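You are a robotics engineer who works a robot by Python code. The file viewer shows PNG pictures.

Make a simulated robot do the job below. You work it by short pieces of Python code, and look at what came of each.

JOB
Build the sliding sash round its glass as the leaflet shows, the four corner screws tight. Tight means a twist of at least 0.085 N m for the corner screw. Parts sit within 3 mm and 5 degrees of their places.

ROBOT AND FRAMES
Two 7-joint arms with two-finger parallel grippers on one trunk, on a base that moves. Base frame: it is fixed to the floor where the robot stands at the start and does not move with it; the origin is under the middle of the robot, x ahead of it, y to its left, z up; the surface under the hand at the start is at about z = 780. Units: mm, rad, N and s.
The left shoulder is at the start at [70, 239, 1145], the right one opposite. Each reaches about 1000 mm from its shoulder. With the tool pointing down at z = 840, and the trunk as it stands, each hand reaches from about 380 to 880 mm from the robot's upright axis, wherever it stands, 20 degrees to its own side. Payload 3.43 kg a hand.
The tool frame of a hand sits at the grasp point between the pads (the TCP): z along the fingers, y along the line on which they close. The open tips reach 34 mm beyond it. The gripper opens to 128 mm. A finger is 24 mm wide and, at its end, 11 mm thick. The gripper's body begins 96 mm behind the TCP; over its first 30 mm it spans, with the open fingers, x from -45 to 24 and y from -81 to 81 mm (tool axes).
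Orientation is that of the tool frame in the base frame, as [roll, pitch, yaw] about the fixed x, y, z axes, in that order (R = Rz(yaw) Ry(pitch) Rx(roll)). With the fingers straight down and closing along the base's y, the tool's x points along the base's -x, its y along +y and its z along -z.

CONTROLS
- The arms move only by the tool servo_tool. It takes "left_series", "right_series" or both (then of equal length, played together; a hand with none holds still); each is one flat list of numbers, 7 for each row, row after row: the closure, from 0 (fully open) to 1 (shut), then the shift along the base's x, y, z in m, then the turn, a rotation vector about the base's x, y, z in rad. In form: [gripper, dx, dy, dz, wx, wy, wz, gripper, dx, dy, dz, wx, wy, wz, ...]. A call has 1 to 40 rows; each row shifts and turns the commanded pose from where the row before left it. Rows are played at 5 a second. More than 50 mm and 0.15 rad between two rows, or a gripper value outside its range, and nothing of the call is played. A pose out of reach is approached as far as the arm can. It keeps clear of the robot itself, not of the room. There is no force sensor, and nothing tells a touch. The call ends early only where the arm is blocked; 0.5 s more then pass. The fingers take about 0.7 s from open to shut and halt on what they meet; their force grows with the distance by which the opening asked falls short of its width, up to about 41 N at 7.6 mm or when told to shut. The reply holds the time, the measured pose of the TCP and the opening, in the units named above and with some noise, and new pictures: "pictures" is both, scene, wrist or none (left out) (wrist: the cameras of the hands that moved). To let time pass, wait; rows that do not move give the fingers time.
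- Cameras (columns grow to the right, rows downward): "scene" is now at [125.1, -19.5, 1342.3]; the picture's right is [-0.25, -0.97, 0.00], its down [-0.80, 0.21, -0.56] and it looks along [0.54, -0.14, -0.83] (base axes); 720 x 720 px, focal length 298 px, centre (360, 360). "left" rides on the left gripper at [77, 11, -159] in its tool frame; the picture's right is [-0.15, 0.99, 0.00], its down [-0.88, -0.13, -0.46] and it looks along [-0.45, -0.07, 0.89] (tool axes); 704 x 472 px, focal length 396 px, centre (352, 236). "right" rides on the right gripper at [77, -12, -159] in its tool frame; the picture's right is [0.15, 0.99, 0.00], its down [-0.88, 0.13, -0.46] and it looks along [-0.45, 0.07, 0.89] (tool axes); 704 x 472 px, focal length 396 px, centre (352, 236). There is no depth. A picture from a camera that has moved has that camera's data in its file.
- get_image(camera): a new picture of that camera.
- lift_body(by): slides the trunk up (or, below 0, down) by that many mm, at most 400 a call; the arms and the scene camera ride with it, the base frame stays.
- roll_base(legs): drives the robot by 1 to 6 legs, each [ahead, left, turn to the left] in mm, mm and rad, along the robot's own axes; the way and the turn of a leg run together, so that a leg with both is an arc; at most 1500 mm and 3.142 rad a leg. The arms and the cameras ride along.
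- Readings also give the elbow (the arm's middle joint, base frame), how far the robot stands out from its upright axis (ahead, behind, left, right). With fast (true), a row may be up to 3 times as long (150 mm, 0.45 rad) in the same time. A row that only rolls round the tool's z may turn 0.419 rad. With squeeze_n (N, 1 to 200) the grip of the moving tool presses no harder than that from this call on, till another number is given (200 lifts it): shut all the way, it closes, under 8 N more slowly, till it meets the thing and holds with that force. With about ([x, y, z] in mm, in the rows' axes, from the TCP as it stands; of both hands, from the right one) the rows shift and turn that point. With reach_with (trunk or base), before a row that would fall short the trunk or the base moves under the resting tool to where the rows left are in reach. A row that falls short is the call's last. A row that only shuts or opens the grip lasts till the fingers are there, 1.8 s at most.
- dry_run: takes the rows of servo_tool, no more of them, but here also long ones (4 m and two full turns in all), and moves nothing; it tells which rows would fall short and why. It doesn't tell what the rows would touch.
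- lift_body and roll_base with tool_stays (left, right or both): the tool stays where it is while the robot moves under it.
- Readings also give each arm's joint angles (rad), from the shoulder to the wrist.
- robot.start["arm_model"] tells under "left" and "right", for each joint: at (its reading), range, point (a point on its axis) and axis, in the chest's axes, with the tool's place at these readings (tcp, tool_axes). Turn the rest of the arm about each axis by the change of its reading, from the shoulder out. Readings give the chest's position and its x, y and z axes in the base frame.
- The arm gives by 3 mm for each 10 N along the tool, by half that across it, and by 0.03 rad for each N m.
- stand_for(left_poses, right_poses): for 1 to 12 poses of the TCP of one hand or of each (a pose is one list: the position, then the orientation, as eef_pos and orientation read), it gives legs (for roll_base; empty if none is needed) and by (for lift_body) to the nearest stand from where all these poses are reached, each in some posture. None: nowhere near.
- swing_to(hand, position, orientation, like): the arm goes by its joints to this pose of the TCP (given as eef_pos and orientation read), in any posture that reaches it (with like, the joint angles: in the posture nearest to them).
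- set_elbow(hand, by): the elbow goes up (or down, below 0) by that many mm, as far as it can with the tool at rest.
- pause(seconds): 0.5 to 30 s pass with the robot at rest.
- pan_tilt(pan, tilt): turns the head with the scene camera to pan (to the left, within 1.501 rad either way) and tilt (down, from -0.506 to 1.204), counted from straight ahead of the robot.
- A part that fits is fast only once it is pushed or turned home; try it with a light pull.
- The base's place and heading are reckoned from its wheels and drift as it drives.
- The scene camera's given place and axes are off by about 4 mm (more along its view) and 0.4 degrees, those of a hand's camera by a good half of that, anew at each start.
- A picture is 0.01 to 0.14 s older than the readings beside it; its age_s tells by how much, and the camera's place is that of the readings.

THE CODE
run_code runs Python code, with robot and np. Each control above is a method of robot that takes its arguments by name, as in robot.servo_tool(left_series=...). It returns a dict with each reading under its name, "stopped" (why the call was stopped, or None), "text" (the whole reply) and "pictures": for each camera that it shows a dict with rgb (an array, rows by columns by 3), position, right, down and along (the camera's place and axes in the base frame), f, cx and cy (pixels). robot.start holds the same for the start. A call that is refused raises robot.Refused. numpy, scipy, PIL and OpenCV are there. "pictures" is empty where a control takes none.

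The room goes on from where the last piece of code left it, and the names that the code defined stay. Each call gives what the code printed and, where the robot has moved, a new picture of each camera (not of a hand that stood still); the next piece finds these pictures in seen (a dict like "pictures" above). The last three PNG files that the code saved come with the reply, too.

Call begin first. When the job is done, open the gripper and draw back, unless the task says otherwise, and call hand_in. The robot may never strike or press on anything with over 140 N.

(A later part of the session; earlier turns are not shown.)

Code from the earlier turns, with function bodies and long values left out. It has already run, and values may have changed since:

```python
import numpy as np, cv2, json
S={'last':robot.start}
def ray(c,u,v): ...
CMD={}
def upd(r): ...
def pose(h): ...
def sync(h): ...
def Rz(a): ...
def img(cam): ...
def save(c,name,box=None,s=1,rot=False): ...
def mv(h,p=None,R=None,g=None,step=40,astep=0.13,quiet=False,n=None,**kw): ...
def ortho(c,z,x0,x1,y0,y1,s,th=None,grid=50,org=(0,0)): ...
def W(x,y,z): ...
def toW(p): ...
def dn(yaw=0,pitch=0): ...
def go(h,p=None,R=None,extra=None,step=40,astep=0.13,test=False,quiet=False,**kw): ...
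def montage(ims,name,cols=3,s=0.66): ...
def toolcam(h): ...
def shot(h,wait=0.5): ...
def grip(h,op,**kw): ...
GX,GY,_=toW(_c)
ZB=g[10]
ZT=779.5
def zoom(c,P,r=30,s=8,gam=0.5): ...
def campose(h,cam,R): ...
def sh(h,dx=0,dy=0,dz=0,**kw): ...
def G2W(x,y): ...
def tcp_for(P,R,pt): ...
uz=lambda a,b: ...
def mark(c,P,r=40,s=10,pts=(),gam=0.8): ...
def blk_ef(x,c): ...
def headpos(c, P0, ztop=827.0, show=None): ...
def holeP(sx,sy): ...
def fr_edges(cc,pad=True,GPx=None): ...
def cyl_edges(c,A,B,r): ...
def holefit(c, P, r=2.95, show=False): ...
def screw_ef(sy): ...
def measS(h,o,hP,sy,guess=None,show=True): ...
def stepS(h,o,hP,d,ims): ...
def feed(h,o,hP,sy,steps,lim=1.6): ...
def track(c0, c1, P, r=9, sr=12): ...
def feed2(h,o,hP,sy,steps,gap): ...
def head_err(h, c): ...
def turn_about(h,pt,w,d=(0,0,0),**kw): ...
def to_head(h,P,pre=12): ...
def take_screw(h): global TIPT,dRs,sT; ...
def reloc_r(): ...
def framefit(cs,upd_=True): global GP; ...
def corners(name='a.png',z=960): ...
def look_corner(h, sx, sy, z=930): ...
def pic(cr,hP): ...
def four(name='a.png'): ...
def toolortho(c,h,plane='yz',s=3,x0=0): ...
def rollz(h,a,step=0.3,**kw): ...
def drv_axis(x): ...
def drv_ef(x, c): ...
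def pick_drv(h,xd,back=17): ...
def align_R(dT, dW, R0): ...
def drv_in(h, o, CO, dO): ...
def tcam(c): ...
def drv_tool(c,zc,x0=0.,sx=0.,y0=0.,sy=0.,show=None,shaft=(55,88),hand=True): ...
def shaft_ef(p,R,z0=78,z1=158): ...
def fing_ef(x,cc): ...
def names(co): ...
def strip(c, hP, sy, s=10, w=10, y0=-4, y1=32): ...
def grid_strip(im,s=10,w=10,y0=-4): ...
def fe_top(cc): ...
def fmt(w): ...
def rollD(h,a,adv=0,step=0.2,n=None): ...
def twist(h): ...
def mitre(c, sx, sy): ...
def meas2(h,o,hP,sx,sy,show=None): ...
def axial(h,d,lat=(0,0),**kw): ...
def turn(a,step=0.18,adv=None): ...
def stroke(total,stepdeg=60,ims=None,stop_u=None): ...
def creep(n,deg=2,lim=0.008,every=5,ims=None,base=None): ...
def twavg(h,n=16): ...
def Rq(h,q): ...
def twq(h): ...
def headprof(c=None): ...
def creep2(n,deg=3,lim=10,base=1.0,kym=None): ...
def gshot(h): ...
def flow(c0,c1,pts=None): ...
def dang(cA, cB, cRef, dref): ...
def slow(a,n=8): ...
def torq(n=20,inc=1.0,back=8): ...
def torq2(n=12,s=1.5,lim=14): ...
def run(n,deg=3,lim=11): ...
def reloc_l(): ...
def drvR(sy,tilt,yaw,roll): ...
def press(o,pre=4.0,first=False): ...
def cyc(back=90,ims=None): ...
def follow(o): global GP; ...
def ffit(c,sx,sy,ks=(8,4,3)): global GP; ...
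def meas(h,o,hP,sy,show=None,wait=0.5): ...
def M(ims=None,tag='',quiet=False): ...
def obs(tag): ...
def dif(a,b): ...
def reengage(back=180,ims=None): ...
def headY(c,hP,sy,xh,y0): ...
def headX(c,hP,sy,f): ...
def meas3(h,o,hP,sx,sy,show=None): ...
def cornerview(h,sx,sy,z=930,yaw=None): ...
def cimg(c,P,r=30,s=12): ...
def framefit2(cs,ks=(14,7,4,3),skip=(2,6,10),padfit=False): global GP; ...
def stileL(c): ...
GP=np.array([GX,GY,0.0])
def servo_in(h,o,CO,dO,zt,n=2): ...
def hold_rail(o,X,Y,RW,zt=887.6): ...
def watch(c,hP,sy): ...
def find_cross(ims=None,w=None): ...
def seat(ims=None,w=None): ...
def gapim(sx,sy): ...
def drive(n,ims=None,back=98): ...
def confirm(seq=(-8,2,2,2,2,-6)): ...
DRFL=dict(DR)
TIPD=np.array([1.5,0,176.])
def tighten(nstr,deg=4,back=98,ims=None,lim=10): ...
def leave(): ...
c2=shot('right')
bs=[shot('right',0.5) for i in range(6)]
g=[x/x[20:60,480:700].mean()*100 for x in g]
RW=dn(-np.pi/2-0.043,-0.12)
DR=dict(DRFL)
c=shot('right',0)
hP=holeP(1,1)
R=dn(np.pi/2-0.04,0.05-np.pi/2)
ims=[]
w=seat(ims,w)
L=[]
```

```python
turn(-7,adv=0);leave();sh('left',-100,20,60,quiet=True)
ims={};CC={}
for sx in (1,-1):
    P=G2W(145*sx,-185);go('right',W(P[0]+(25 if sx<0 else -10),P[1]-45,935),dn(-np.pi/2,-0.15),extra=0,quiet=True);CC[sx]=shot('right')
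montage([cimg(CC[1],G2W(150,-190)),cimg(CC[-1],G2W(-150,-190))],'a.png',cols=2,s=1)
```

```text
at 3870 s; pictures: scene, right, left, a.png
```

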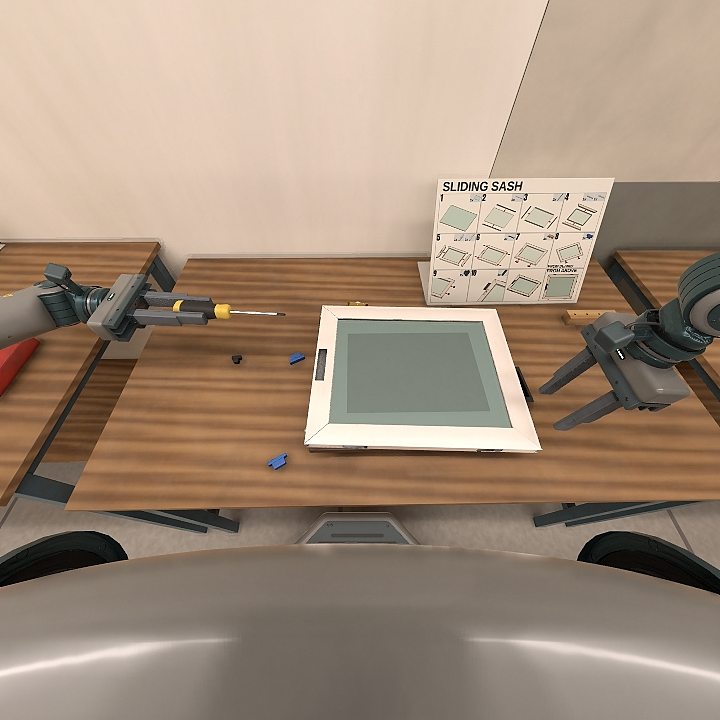

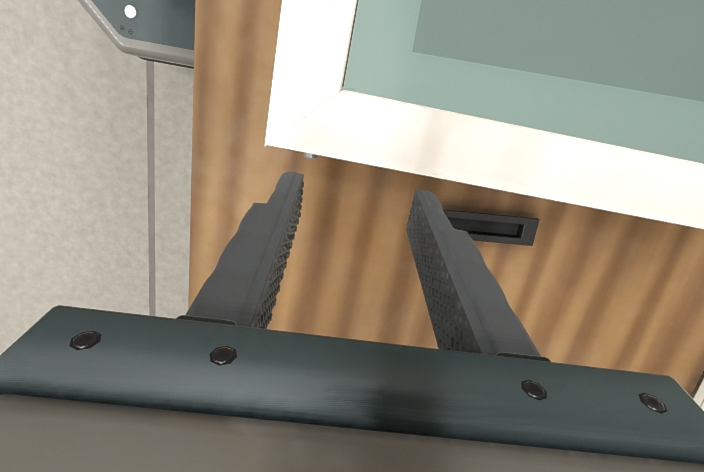

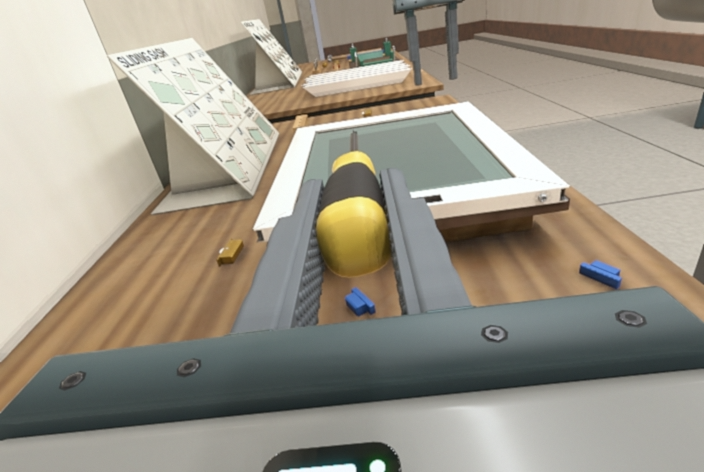

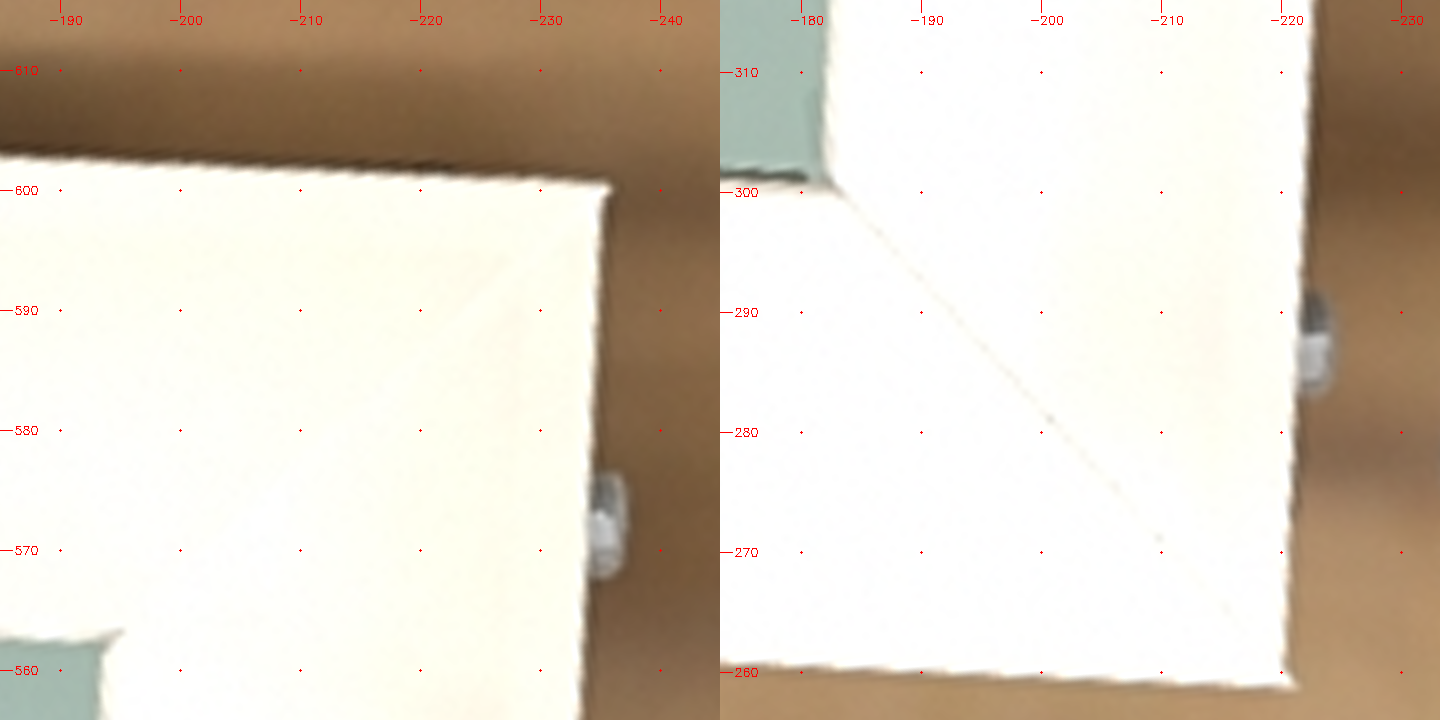

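```python
sync('left');sync('right')
go('right',W(420,-100,1120),dn(-np.pi/2),extra=0,quiet=True);grip('right',56,squeeze_n=200)
c=shot('left',0);x=drv_tool(c,71.5)
CL3=np.array([0.5,0,71.5]);dL3=(TIPD-CL3)/np.linalg.norm(TIPD-CL3)
RL=dn(np.pi/2,0.064-np.pi/2)
go('left',tcp_for([420,250,1000],RL,CL3),RL,extra=0,quiet=True)
RL=RL@Rz(-np.pi/2)
go('left',tcp_for([400,80,1000],RL,CL3),RL,extra=0)
pl,Rl=pose('left');Cw=pl+Rl@CL3;dw=Rl@dL3;CRt=np.array([-16.9,0,24.6])
yw=np.arctan2(toW(dw)[1],toW(dw)[0]);RR=dn(yw);print(yw)
go('right',Cw-RR@CRt+[0,0,70],RR,extra=0)
print(drv_in('right','left',CL3,dL3))
c=shot('right');pl,Rl=pose('left');Cw=pl+Rl@CL3;dw=Rl@dL3
save(mark(c,Cw,r=130,s=3.5,pts=[(Cw+dw*j,(0,255,0)) for j in (-100,-70,-30,0,60,104.5)]),'a.png')
```

```text
y at handle -0.37, at tip -0.40, slope -0.0001 [ 2.7  16.53]
left W [ 398.8  150.1 1002.5] err [-0.7 -1.2 -2.1] [0.005 0.001 0.   ] q [ 1.31  1.04 -1.76  2.3   0.15  0.28 -0.56] t 3876.4
-1.5612082424345708
right W [ 398.7   97.  1091.2] err [-0.4  1.3 -1. ] [ 0.002  0.001 -0.   ] q [ 1.84  0.31 -1.41  2.08 -1.23  1.65  0.21] t 3878.0
(array([-16.9743,   0.418 ,  92.4963]), array([-0.9979, -0.0026,  0.0642]))
at 3878 s; pictures: scene, right, left, a.png
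```

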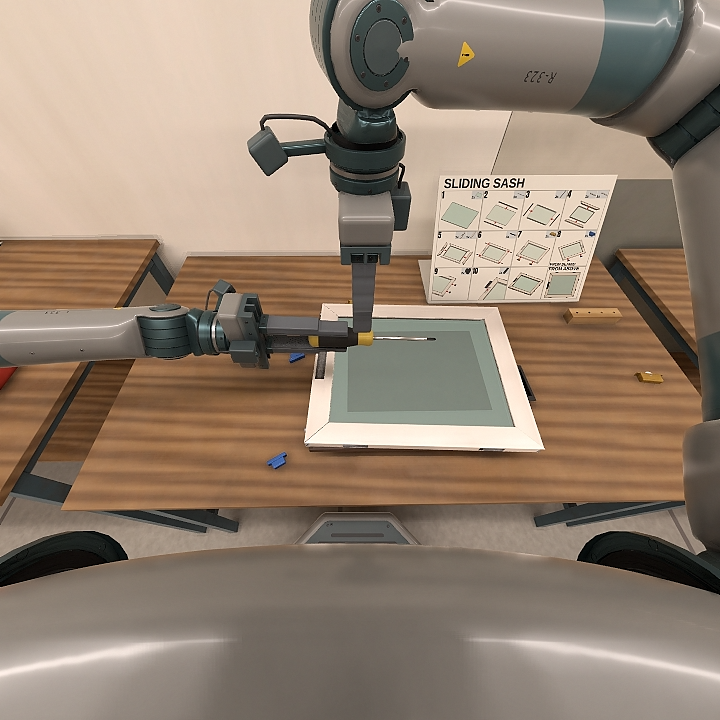

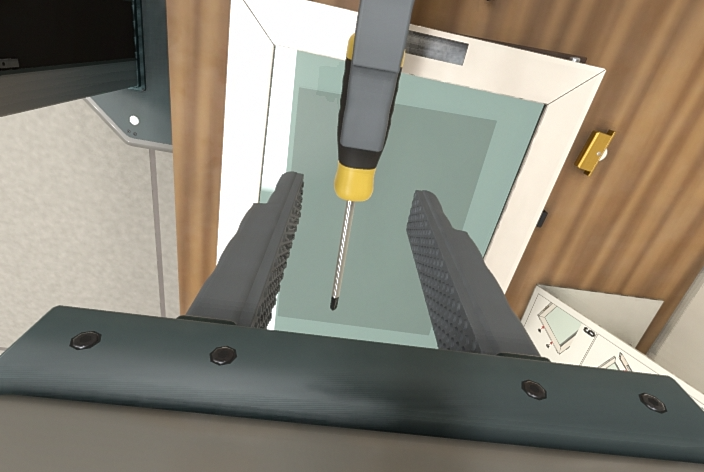

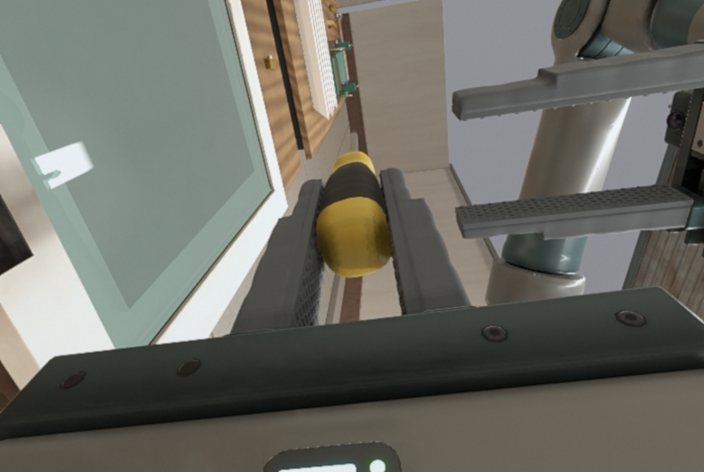

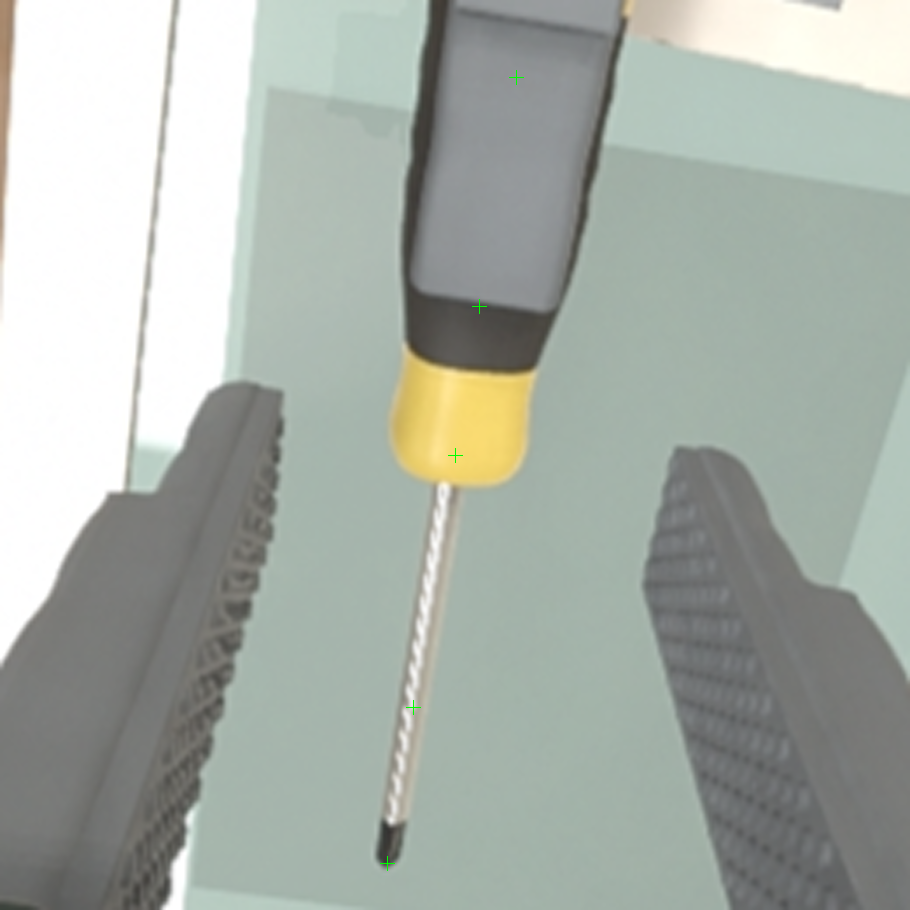

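```python
sh('right',0,0,-45,quiet=True,step=20)
Ci,di=drv_in('right','left',CL3,dL3);sh('right',0,0,-(Ci[2]-24.2),quiet=True,step=8);print(drv_in('right','left',CL3,dL3))
op=grip('right',0,squeeze_n=35);upd(robot.pause(seconds=0.7));op=S['last']['right_opening'];print(op);assert 22<op<30
CR4,dR4=drv_in('right','left',CL3,dL3);CR4[1]=0;print(CR4,dR4)
grip('left',56,squeeze_n=200);upd(robot.pause(seconds=0.5))
p,R=CMD['left'];mv('left',p-R[:,2]*90,step=25,quiet=True)
go('left',W(400,400,1050),dn(np.pi/2,-0.6),extra=0,quiet=True)
go('left',W(380,590,1040),dn(np.pi/2),extra=0)
c=shot('right')
```

```text
(array([-14.992 ,   0.0713,  25.5709]), array([-0.9981, -0.0017,  0.0622]))
27.1
[-15.0201   0.      24.4547] [-0.9981 -0.0006  0.0612]
left W [ 378.2  589.3 1038.3] err [-1.8 -0.7 -1.7] [-0.006  0.006 -0.002] q [ 1.93  1.52 -1.63  2.18 -1.38  1.8  -0.88] t 3890.7
at 3891 s; pictures: scene, right, left
```

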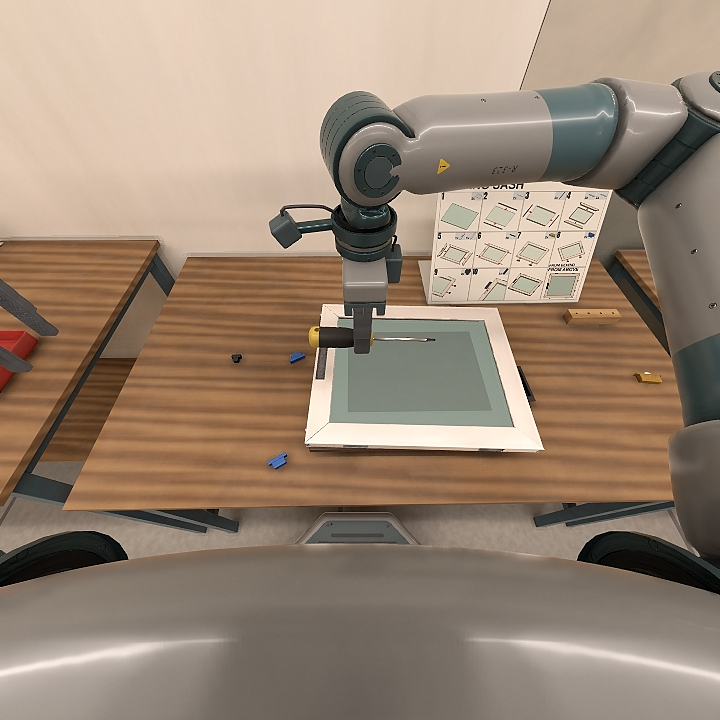

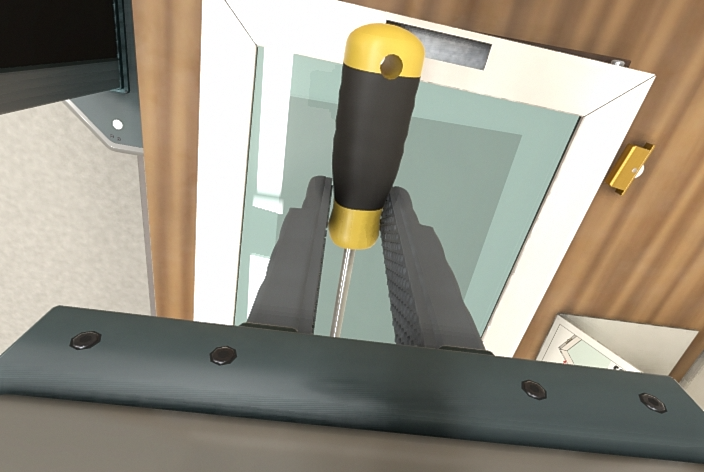

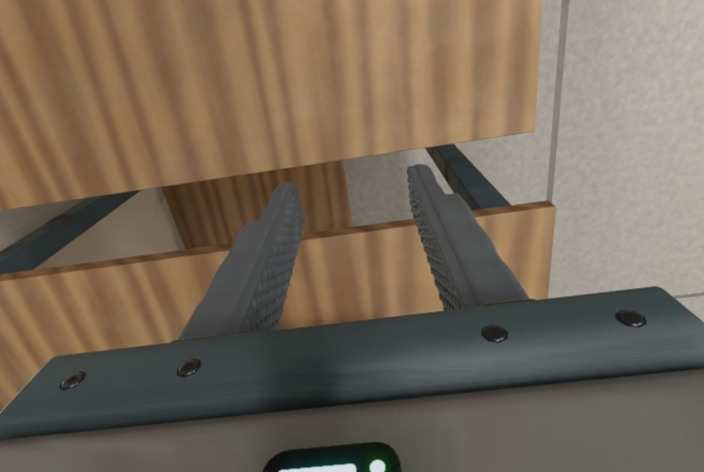

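```python
Rl=dn(-0.244);Ct=np.array([GX-93.8,GY+369.1,793.1]);pT=W(*Ct)-Rl@np.array([-15.5,0,24.0]);print(Ct,toW(pT))
go('right',W(360,300,960),Rl,extra=0,quiet=True)
go('right',pT+[0,0,45],Rl,extra=0,quiet=True);go('right',pT+[0,0,10],Rl,extra=0,step=15)
e=pose('right')[0]-CMD['right'][0]
mv('right',pT-e*[0.5,0.5,1]+[0,0,0.3],step=5);c1=shot('right')
grip('right',56,squeeze_n=200);c2=shot('right')
sh('right',0,0,40,step=15,quiet=True);sh('right',0,0,80,quiet=True);c3=shot('right');montage([c1,c2,c3],'a.png',cols=3,s=0.66)
```

```text
[345.9783 352.7196 793.1   ] [330.9375 356.4642 817.1   ]
right W [331.6 356.5 823.8] err [ 0.6  0.  -3.3] [ 0.005  0.003 -0.   ] q [ 1.42 -0.33 -1.76  1.63 -1.73  1.44 -0.93] t 3896.1
right at [400.7 275.6 818.3] err [-0.   0.4 -2.4] [ 0.004  0.004 -0.   ] open 26.9 t 3896.8
at 3901 s; pictures: scene, right, a.png
```

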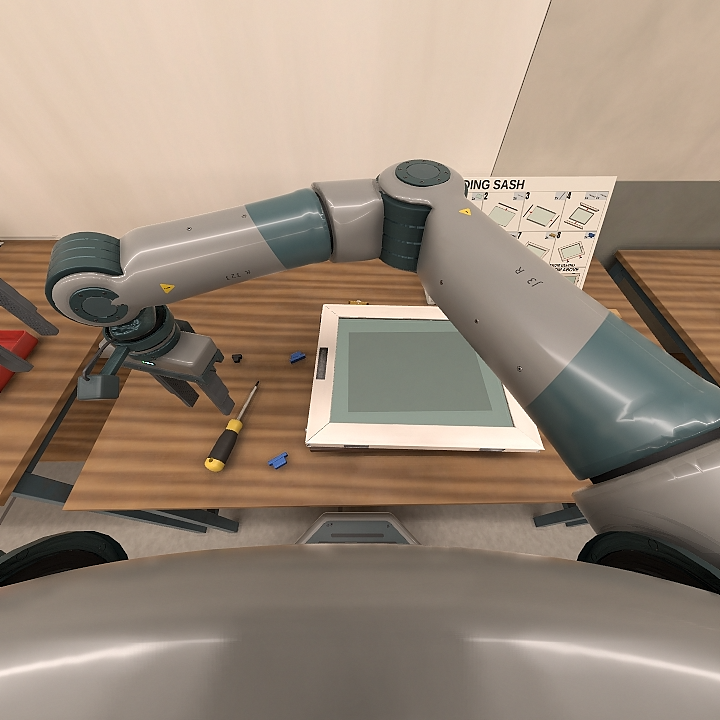

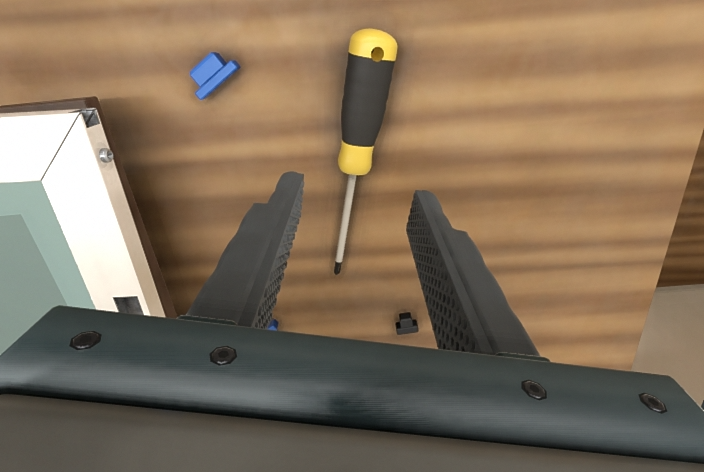

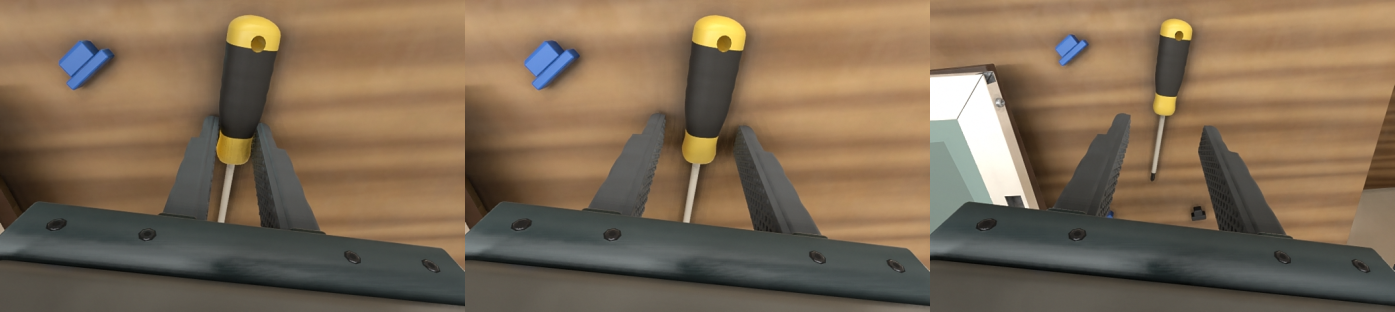

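```python
go('right',W(420,100,1020),dn(-0.5),extra=0,quiet=True);go('right',W(400,-250,1050),dn(-0.8),extra=0,quiet=True)
sync('left');grip('left',70,squeeze_n=200)
def look(h,P,yaw,pitch=0.0,d=215,z=None,uv=(352,110)):
    # put P at picture point uv, d mm from the camera
    R=dn(yaw,pitch);t=toolcam(h);r=ray(dict(t,f=396,cx=352,cy=236) if 'f' not in t else t,*uv);r=r/np.linalg.norm(r)
    pt=np.array(t['position'])+r*d;return W(*P)-R@pt,R
PV={}
go('left',W(480,400,980),dn(0.5),extra=0,quiet=True)
for nm,P in (('bumpL',[510,400,785]),('guideF',[512,255,785])):
    p,R=look('left',P,0.0,0.0,d=225);print(nm,toW(p));go('left',p+[0,0,30],R,extra=0,quiet=True);go('left',p,R,extra=0,quiet=True);PV[nm]=[shot('left')]
    go('left',p+[0,0,40],R,extra=0,quiet=True)
montage([zoom(PV['bumpL'][0],W(510,400,785),r=50,s=7,gam=0.6),zoom(PV['guideF'][0],W(512,255,785),r=50,s=7,gam=0.6)],'a.png',cols=2,s=1)
```

```text
bumpL [548.9788 395.6197 844.9757]
guideF [550.9788 250.6197 844.9757]
at 3917 s; pictures: scene, right, left, a.png
```

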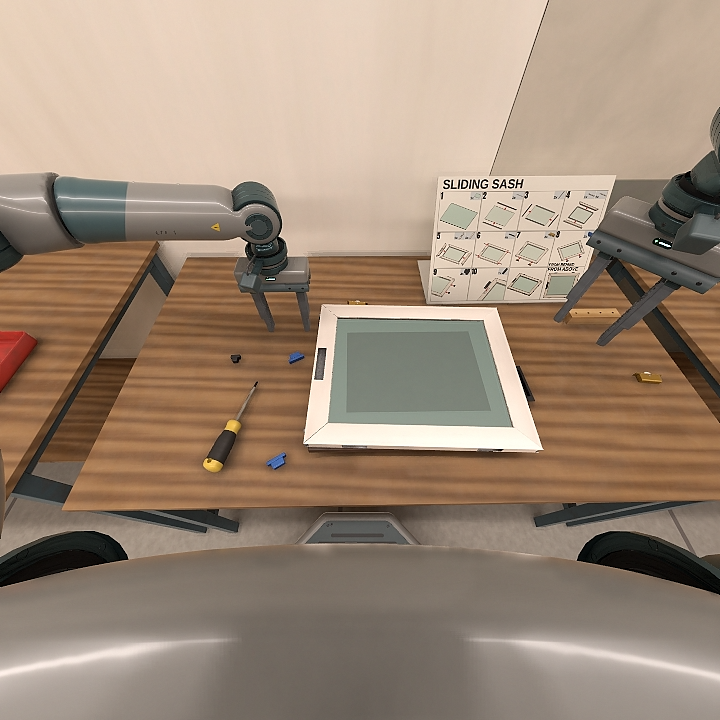

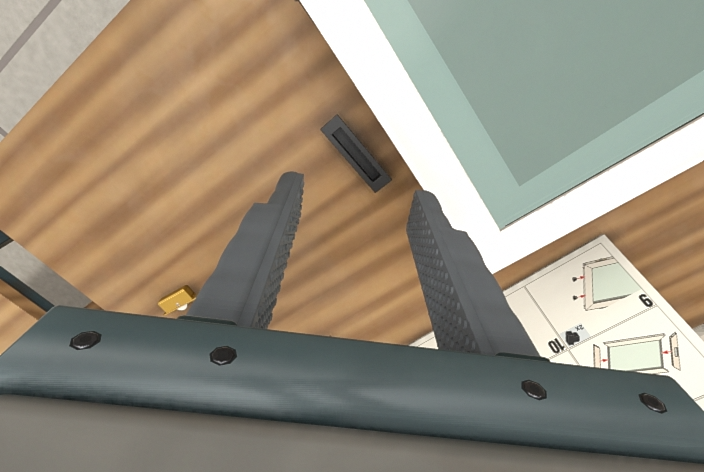

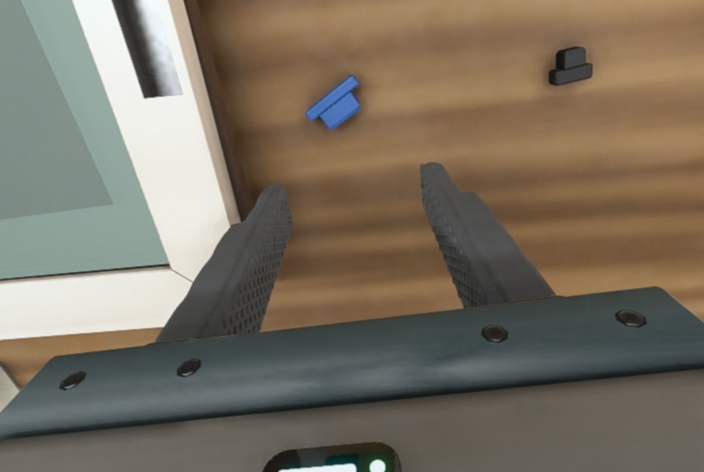

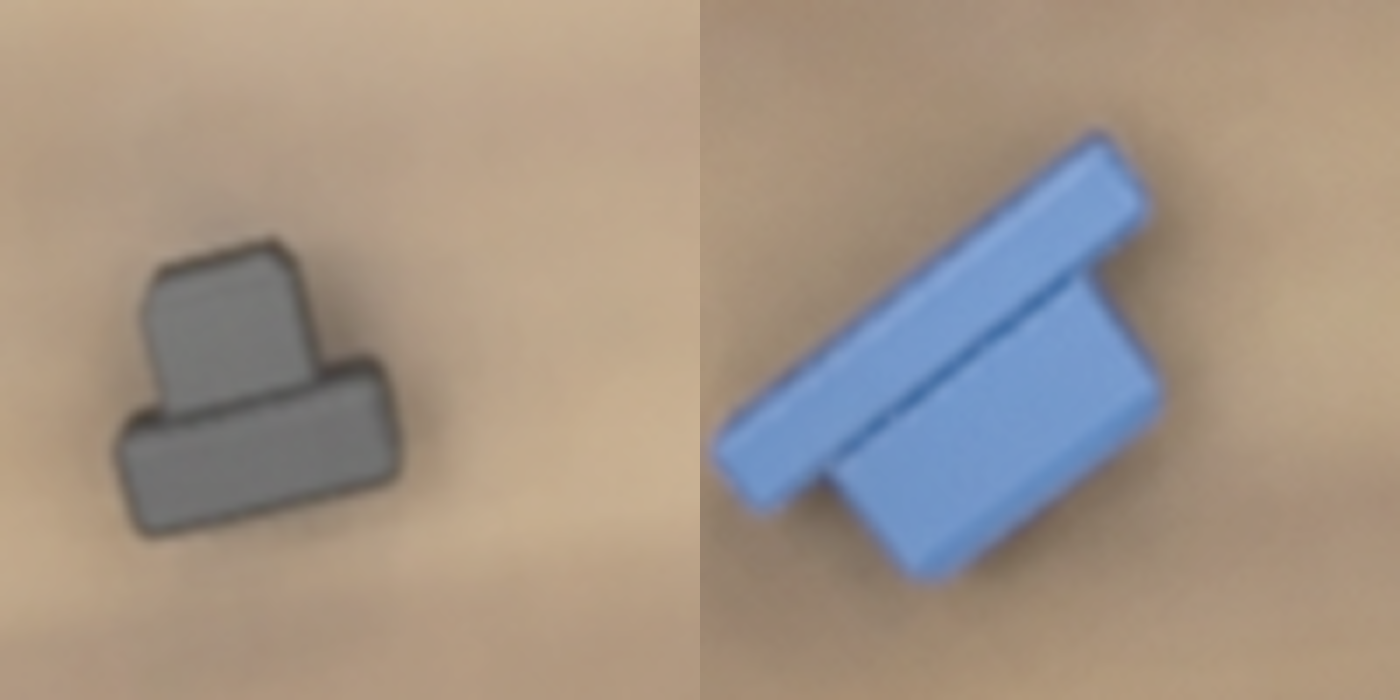

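```python
import inspect
c=img('scene');save(c,'scene.png',s=1.5)
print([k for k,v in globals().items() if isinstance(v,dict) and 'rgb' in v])
print(PV.keys())
import os;print(sorted(os.listdir('.')))
print(robot.start['text'][:3000])
```

```text
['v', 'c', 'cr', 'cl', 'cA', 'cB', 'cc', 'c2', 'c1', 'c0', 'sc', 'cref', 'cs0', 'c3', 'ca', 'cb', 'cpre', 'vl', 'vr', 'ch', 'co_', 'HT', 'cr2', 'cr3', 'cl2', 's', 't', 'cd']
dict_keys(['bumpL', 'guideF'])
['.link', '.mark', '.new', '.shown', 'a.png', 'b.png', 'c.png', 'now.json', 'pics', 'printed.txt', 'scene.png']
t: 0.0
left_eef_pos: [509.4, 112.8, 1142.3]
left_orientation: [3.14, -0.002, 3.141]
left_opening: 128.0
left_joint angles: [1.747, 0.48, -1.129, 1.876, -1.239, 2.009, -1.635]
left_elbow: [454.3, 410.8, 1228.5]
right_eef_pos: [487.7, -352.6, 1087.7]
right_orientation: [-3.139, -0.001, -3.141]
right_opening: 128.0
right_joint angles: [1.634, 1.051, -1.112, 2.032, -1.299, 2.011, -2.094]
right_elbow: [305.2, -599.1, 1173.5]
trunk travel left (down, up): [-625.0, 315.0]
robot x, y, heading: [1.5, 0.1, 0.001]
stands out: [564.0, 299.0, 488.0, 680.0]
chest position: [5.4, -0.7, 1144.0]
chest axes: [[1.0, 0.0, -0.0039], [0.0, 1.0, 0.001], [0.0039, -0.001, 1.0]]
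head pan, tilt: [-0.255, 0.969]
at 3917 s; pictures: scene.png
```

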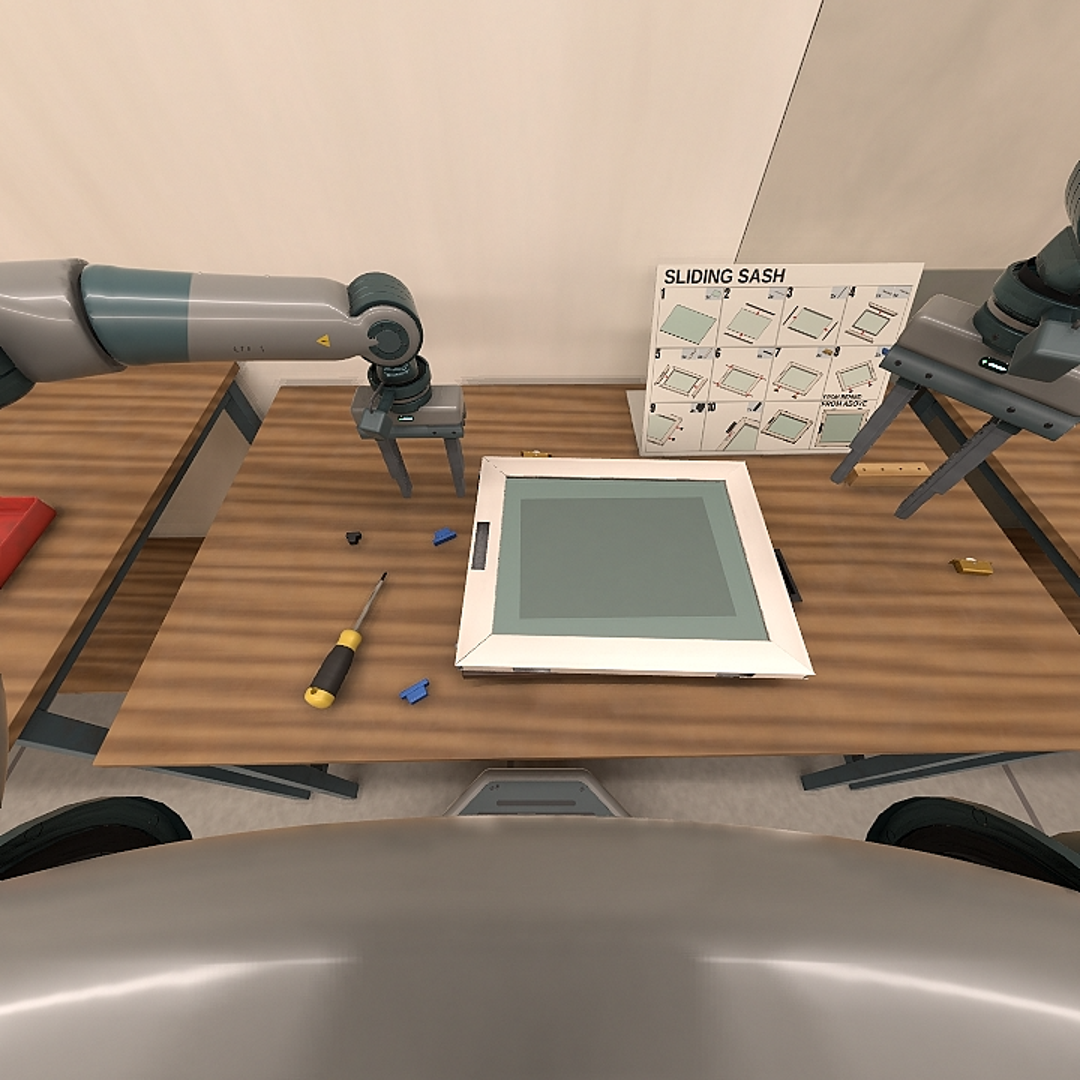

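```python
grip('right',120)
p,R=campose('right',W(480,-300,1080),dn(0,0.5));print(toW(p))
go('right',p,R)
LF=shot('right');save(LF,'a.png',s=2)
```

```text
[ 624.638  -286.2177  977.0143]
right W [ 625.6 -286.5  975.5] err [ 0.9 -0.2 -1.5] [0.006 0.011 0.003] q [ 1.46  1.11 -1.41  1.92 -1.95  1.31 -2.32] t 3920.8
at 3921 s; pictures: scene, right, a.png
```

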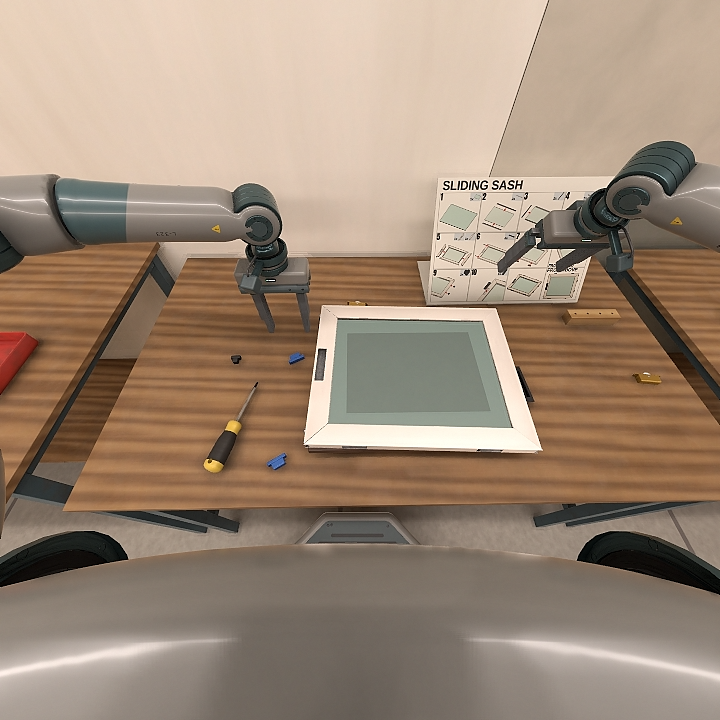

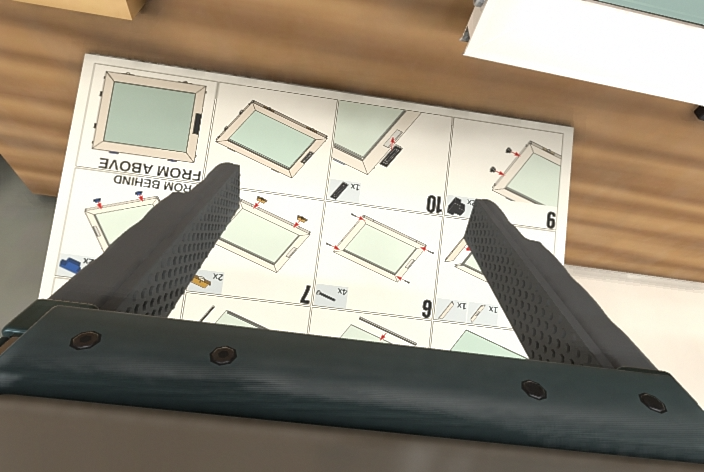

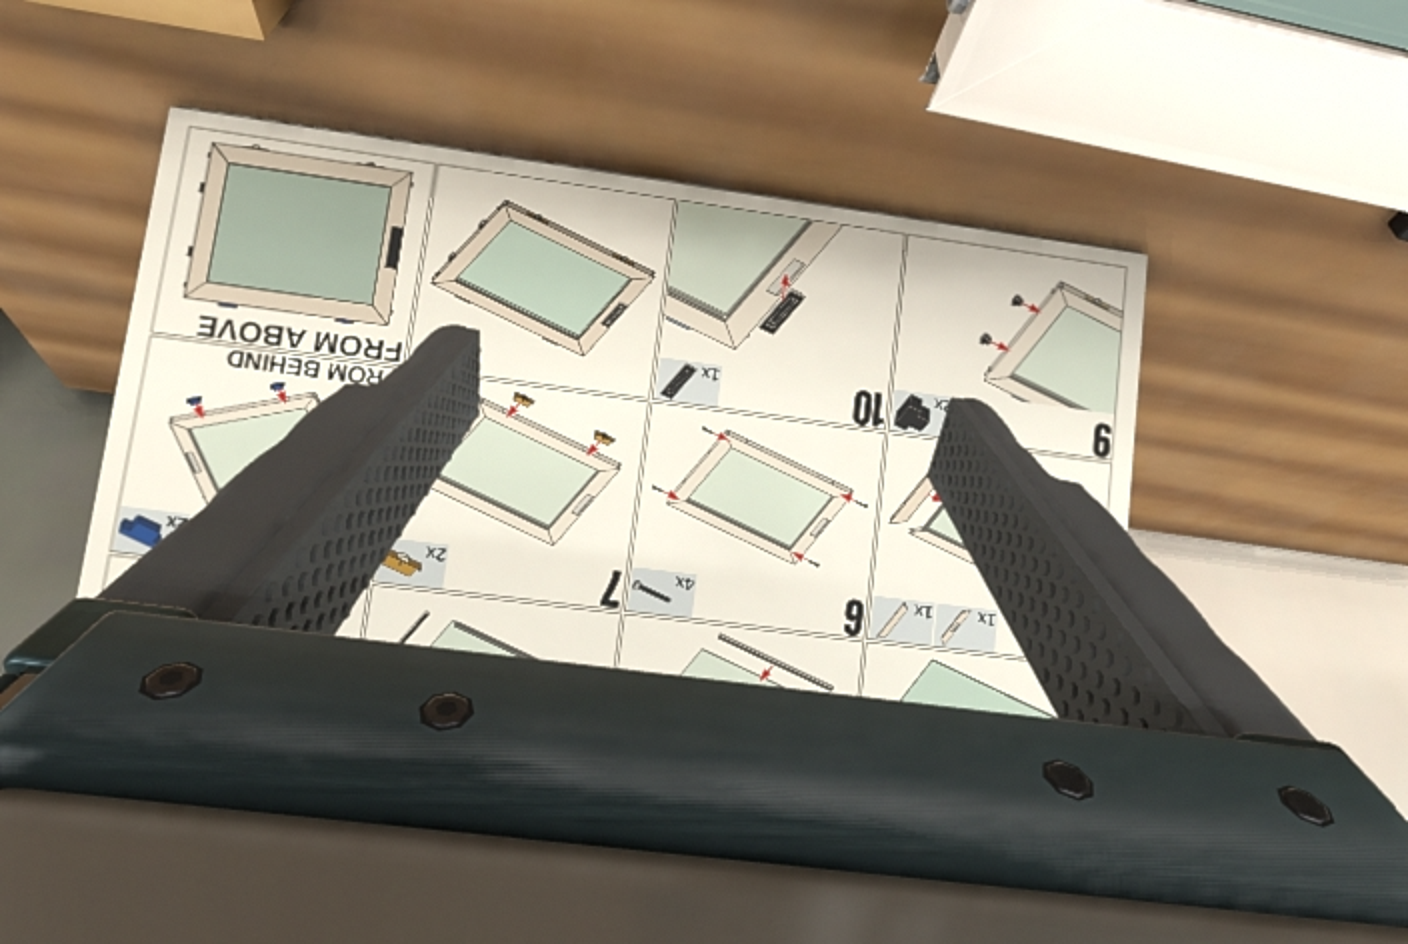

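```python
p,R=campose('right',W(500,-380,1085),dn(0,0.62));print(toW(p))
go('right',p+W(-20,0,20),R)
LF2=shot('right');save(LF2,'a.png',box=(150,0,560,330),s=3.4,rot=True)
save(LF,'b.png',box=(60,40,590,230),s=2.8,rot=True)
```

```text
[ 655.9265 -366.2177 1000.0698]
right W [ 636.8 -365.9 1016.8] err [ 0.8  0.3 -3.3] [0.008 0.01  0.006] q [ 1.48  1.23 -1.35  1.85 -1.91  1.2  -2.51] t 3922.3
at 3923 s; pictures: scene, right, a.png, b.png
```

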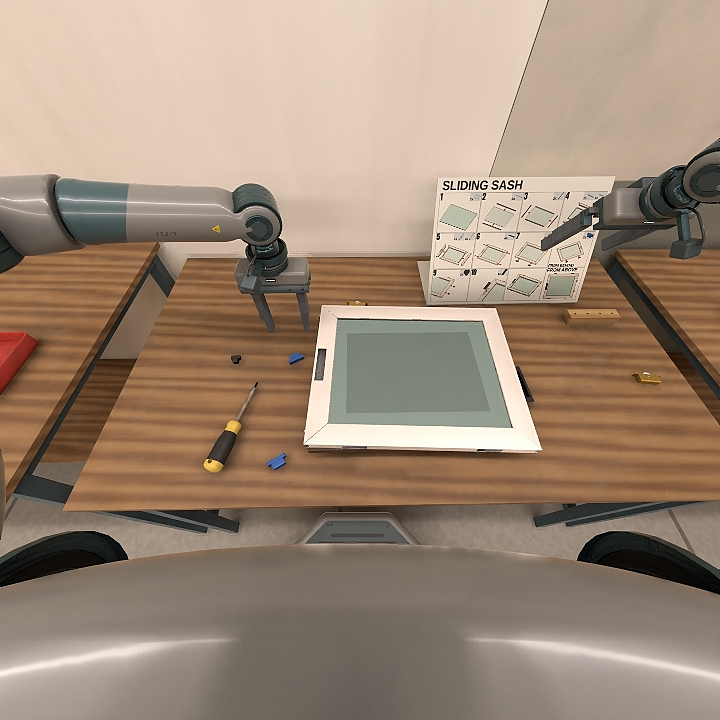

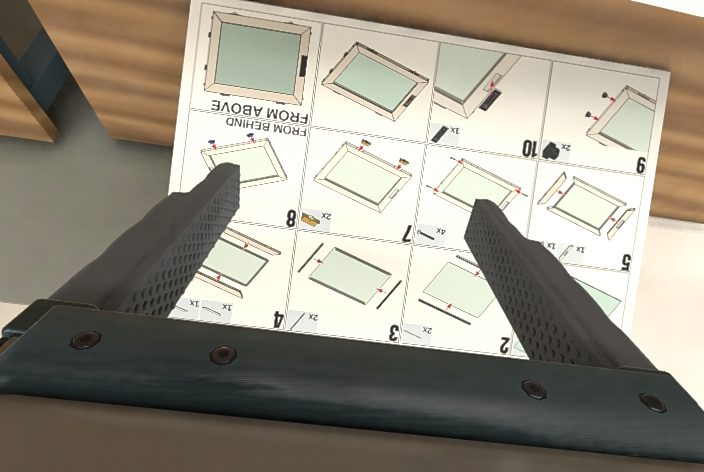

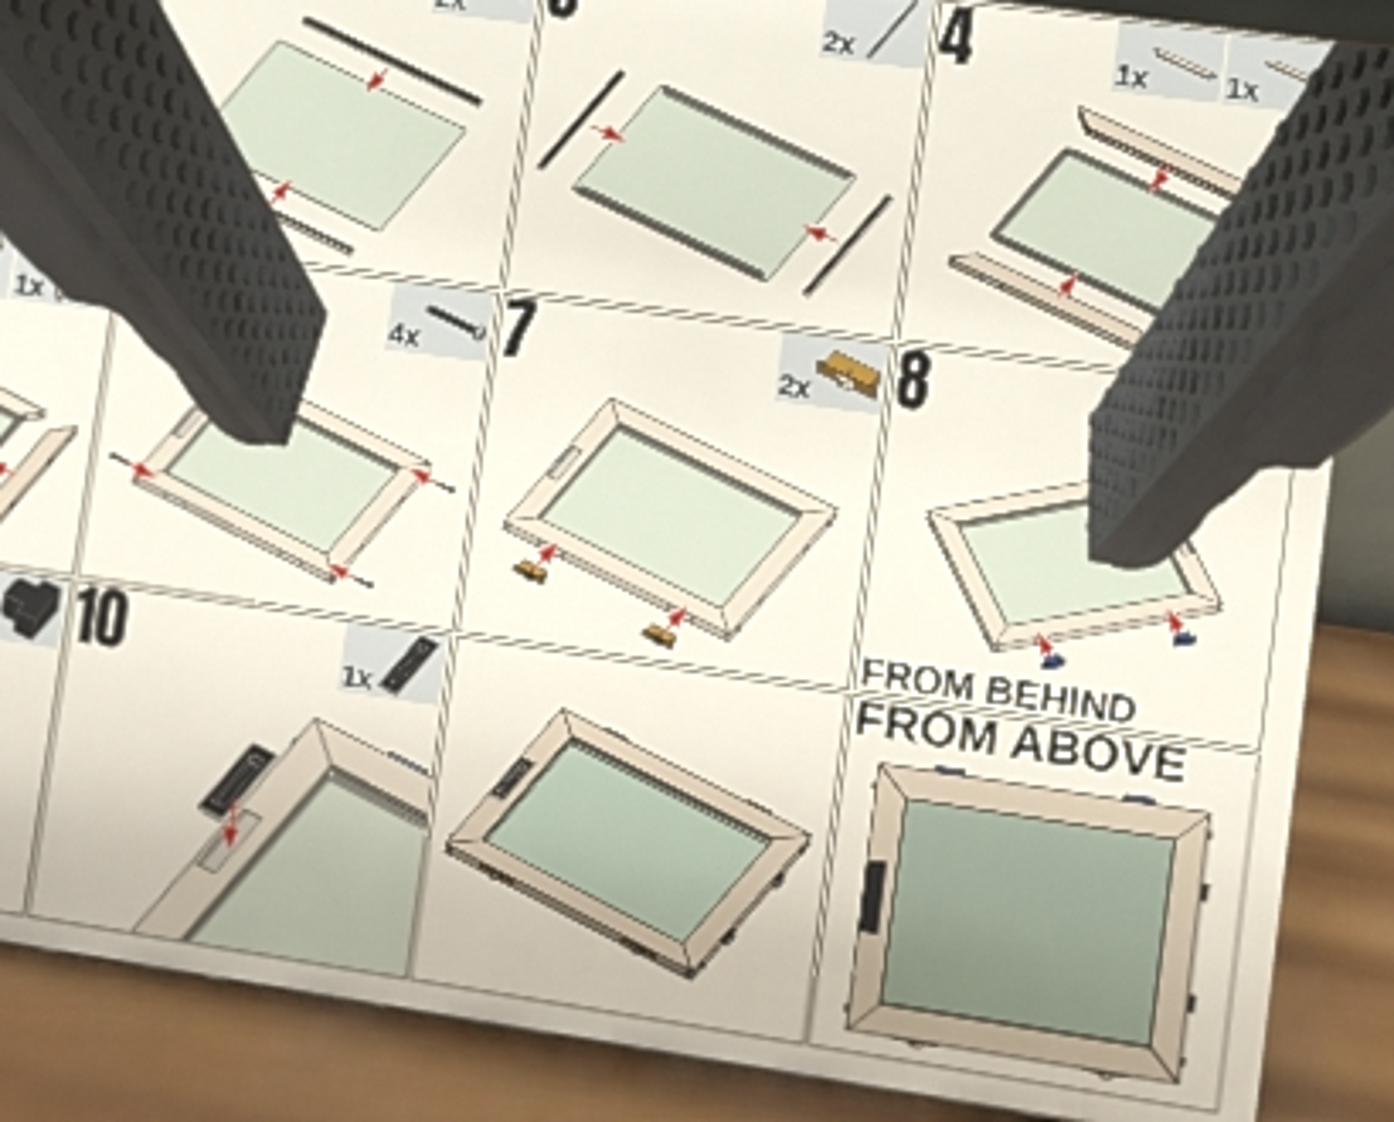

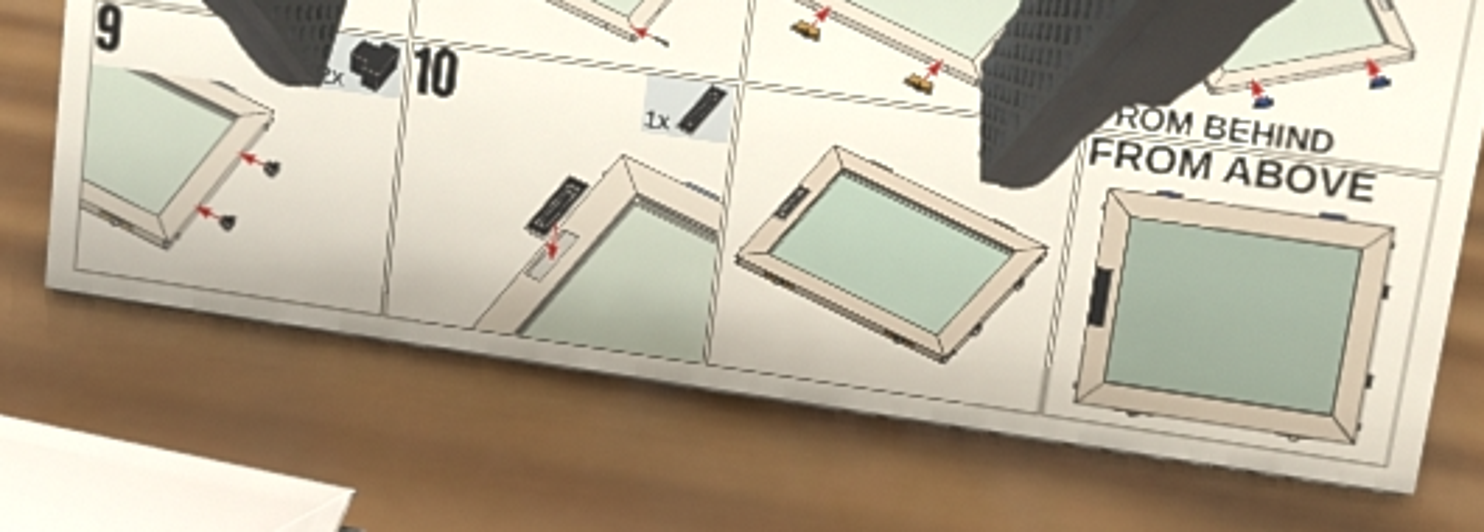

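```python
go('right',W(520,-420,1010),dn(0,0.1),quiet=True)
PV['rollR']=[]
for yaw,pitch,d,uv in [(0,-0.2,215,(352,150)),(-np.pi/2,0.2,215,(352,150))]:
    p,R=look('right',(440,-570,ZT+6),yaw,pitch,d,uv=uv);print(toW(p))
    if toW(p)[2]<ZT+60: p=p+W(0,0,ZT+60-toW(p)[2])
    go('right',p,R);PV['rollR'].append(shot('right'))
montage([zoom(c,W(440,-570,ZT+6),r=70,s=5,gam=0.8) for c in PV['rollR']],'a.png',cols=2,s=1)
```

```text
[ 472.4897 -563.9393  828.0914]
extra 0 right hand would fall short: row 5, 6 (row 5: joint 7 at its end (1 is at the shoulder); short by 19.0 mm and 0.035 rad; another posture of the arm reaches the last pose; with reach_with the robot looks for a place from which the rows are in reach)
extra -1 right hand would fall short: row 2, 3, 4, 5, 6, 7, 8, 9, 10, 11, 12, 13, 14, 25 (row 2: joint 7 at its end (1 is at the shoulder); short by 8.0 mm and 0.209 rad; another posture of the arm reaches the last pose; with reach_with the robot looks for a place from which the rows are in reach)
Traceback (most recent call last):
  File "code304", line 6, in <module>
    go('right',p,R);PV['rollR'].append(shot('right'))
    ~~^^^^^^^^^^^^^
  File "code15", line 34, in go
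    raise RuntimeError('not in reach')
RuntimeError: not in reach
at 3924 s; pictures: scene, right
```

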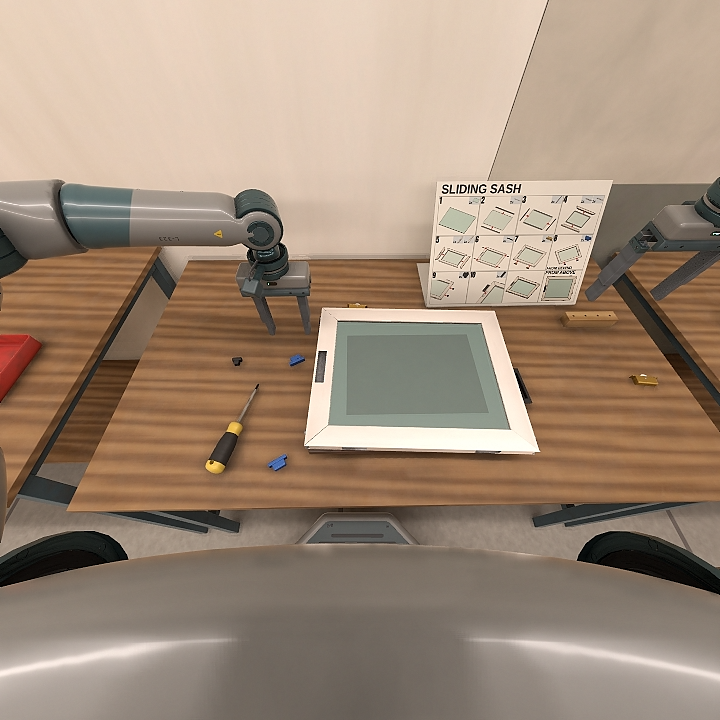

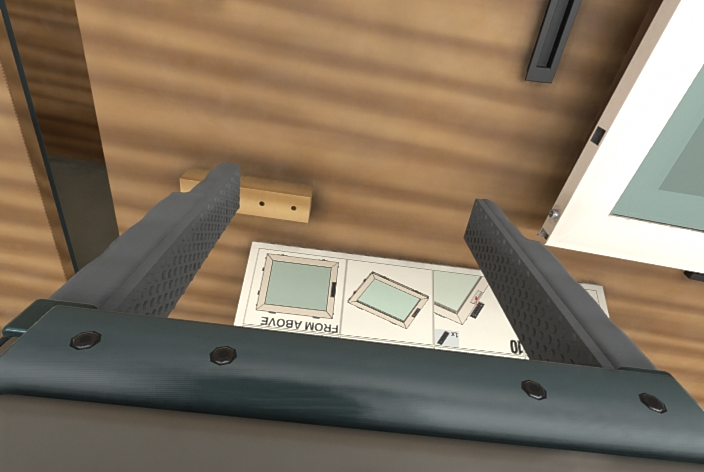

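```python
PV['rollR']=[]
for yaw,pitch,d,uv in [(-np.pi/2,-0.1,220,(352,150)),(-2.9,0.35,220,(352,150))]:
    p,R=look('right',(440,-570,ZT+6),yaw,pitch,d,uv=uv);print(toW(p))
    if toW(p)[2]<ZT+60: p=p+W(0,0,ZT+60-toW(p)[2])
    go('right',p,R);PV['rollR'].append(shot('right'))
montage([zoom(c,W(440,-570,ZT+6),r=70,s=5,gam=0.8) for c in PV['rollR']],'a.png',cols=2,s=1)
```

```text
[ 445.8811 -597.3045  836.0591]
right W [ 445.3 -598.6  836.8] err [-0.5 -1.3 -2.7] [ 0.005 -0.002  0.003] q [ 1.18  1.42 -1.4   1.33 -1.47  1.36 -1.71] t 3927.3
[ 438.8877 -576.3311  842.9023]
right W [ 440.4 -577.2  839.8] err [ 1.5 -0.8 -3.1] [-0.001 -0.006  0.002] q [ 1.27  1.27 -1.48  1.31 -1.68  1.7  -0.22] t 3930.4
at 3931 s; pictures: scene, right, a.png
```

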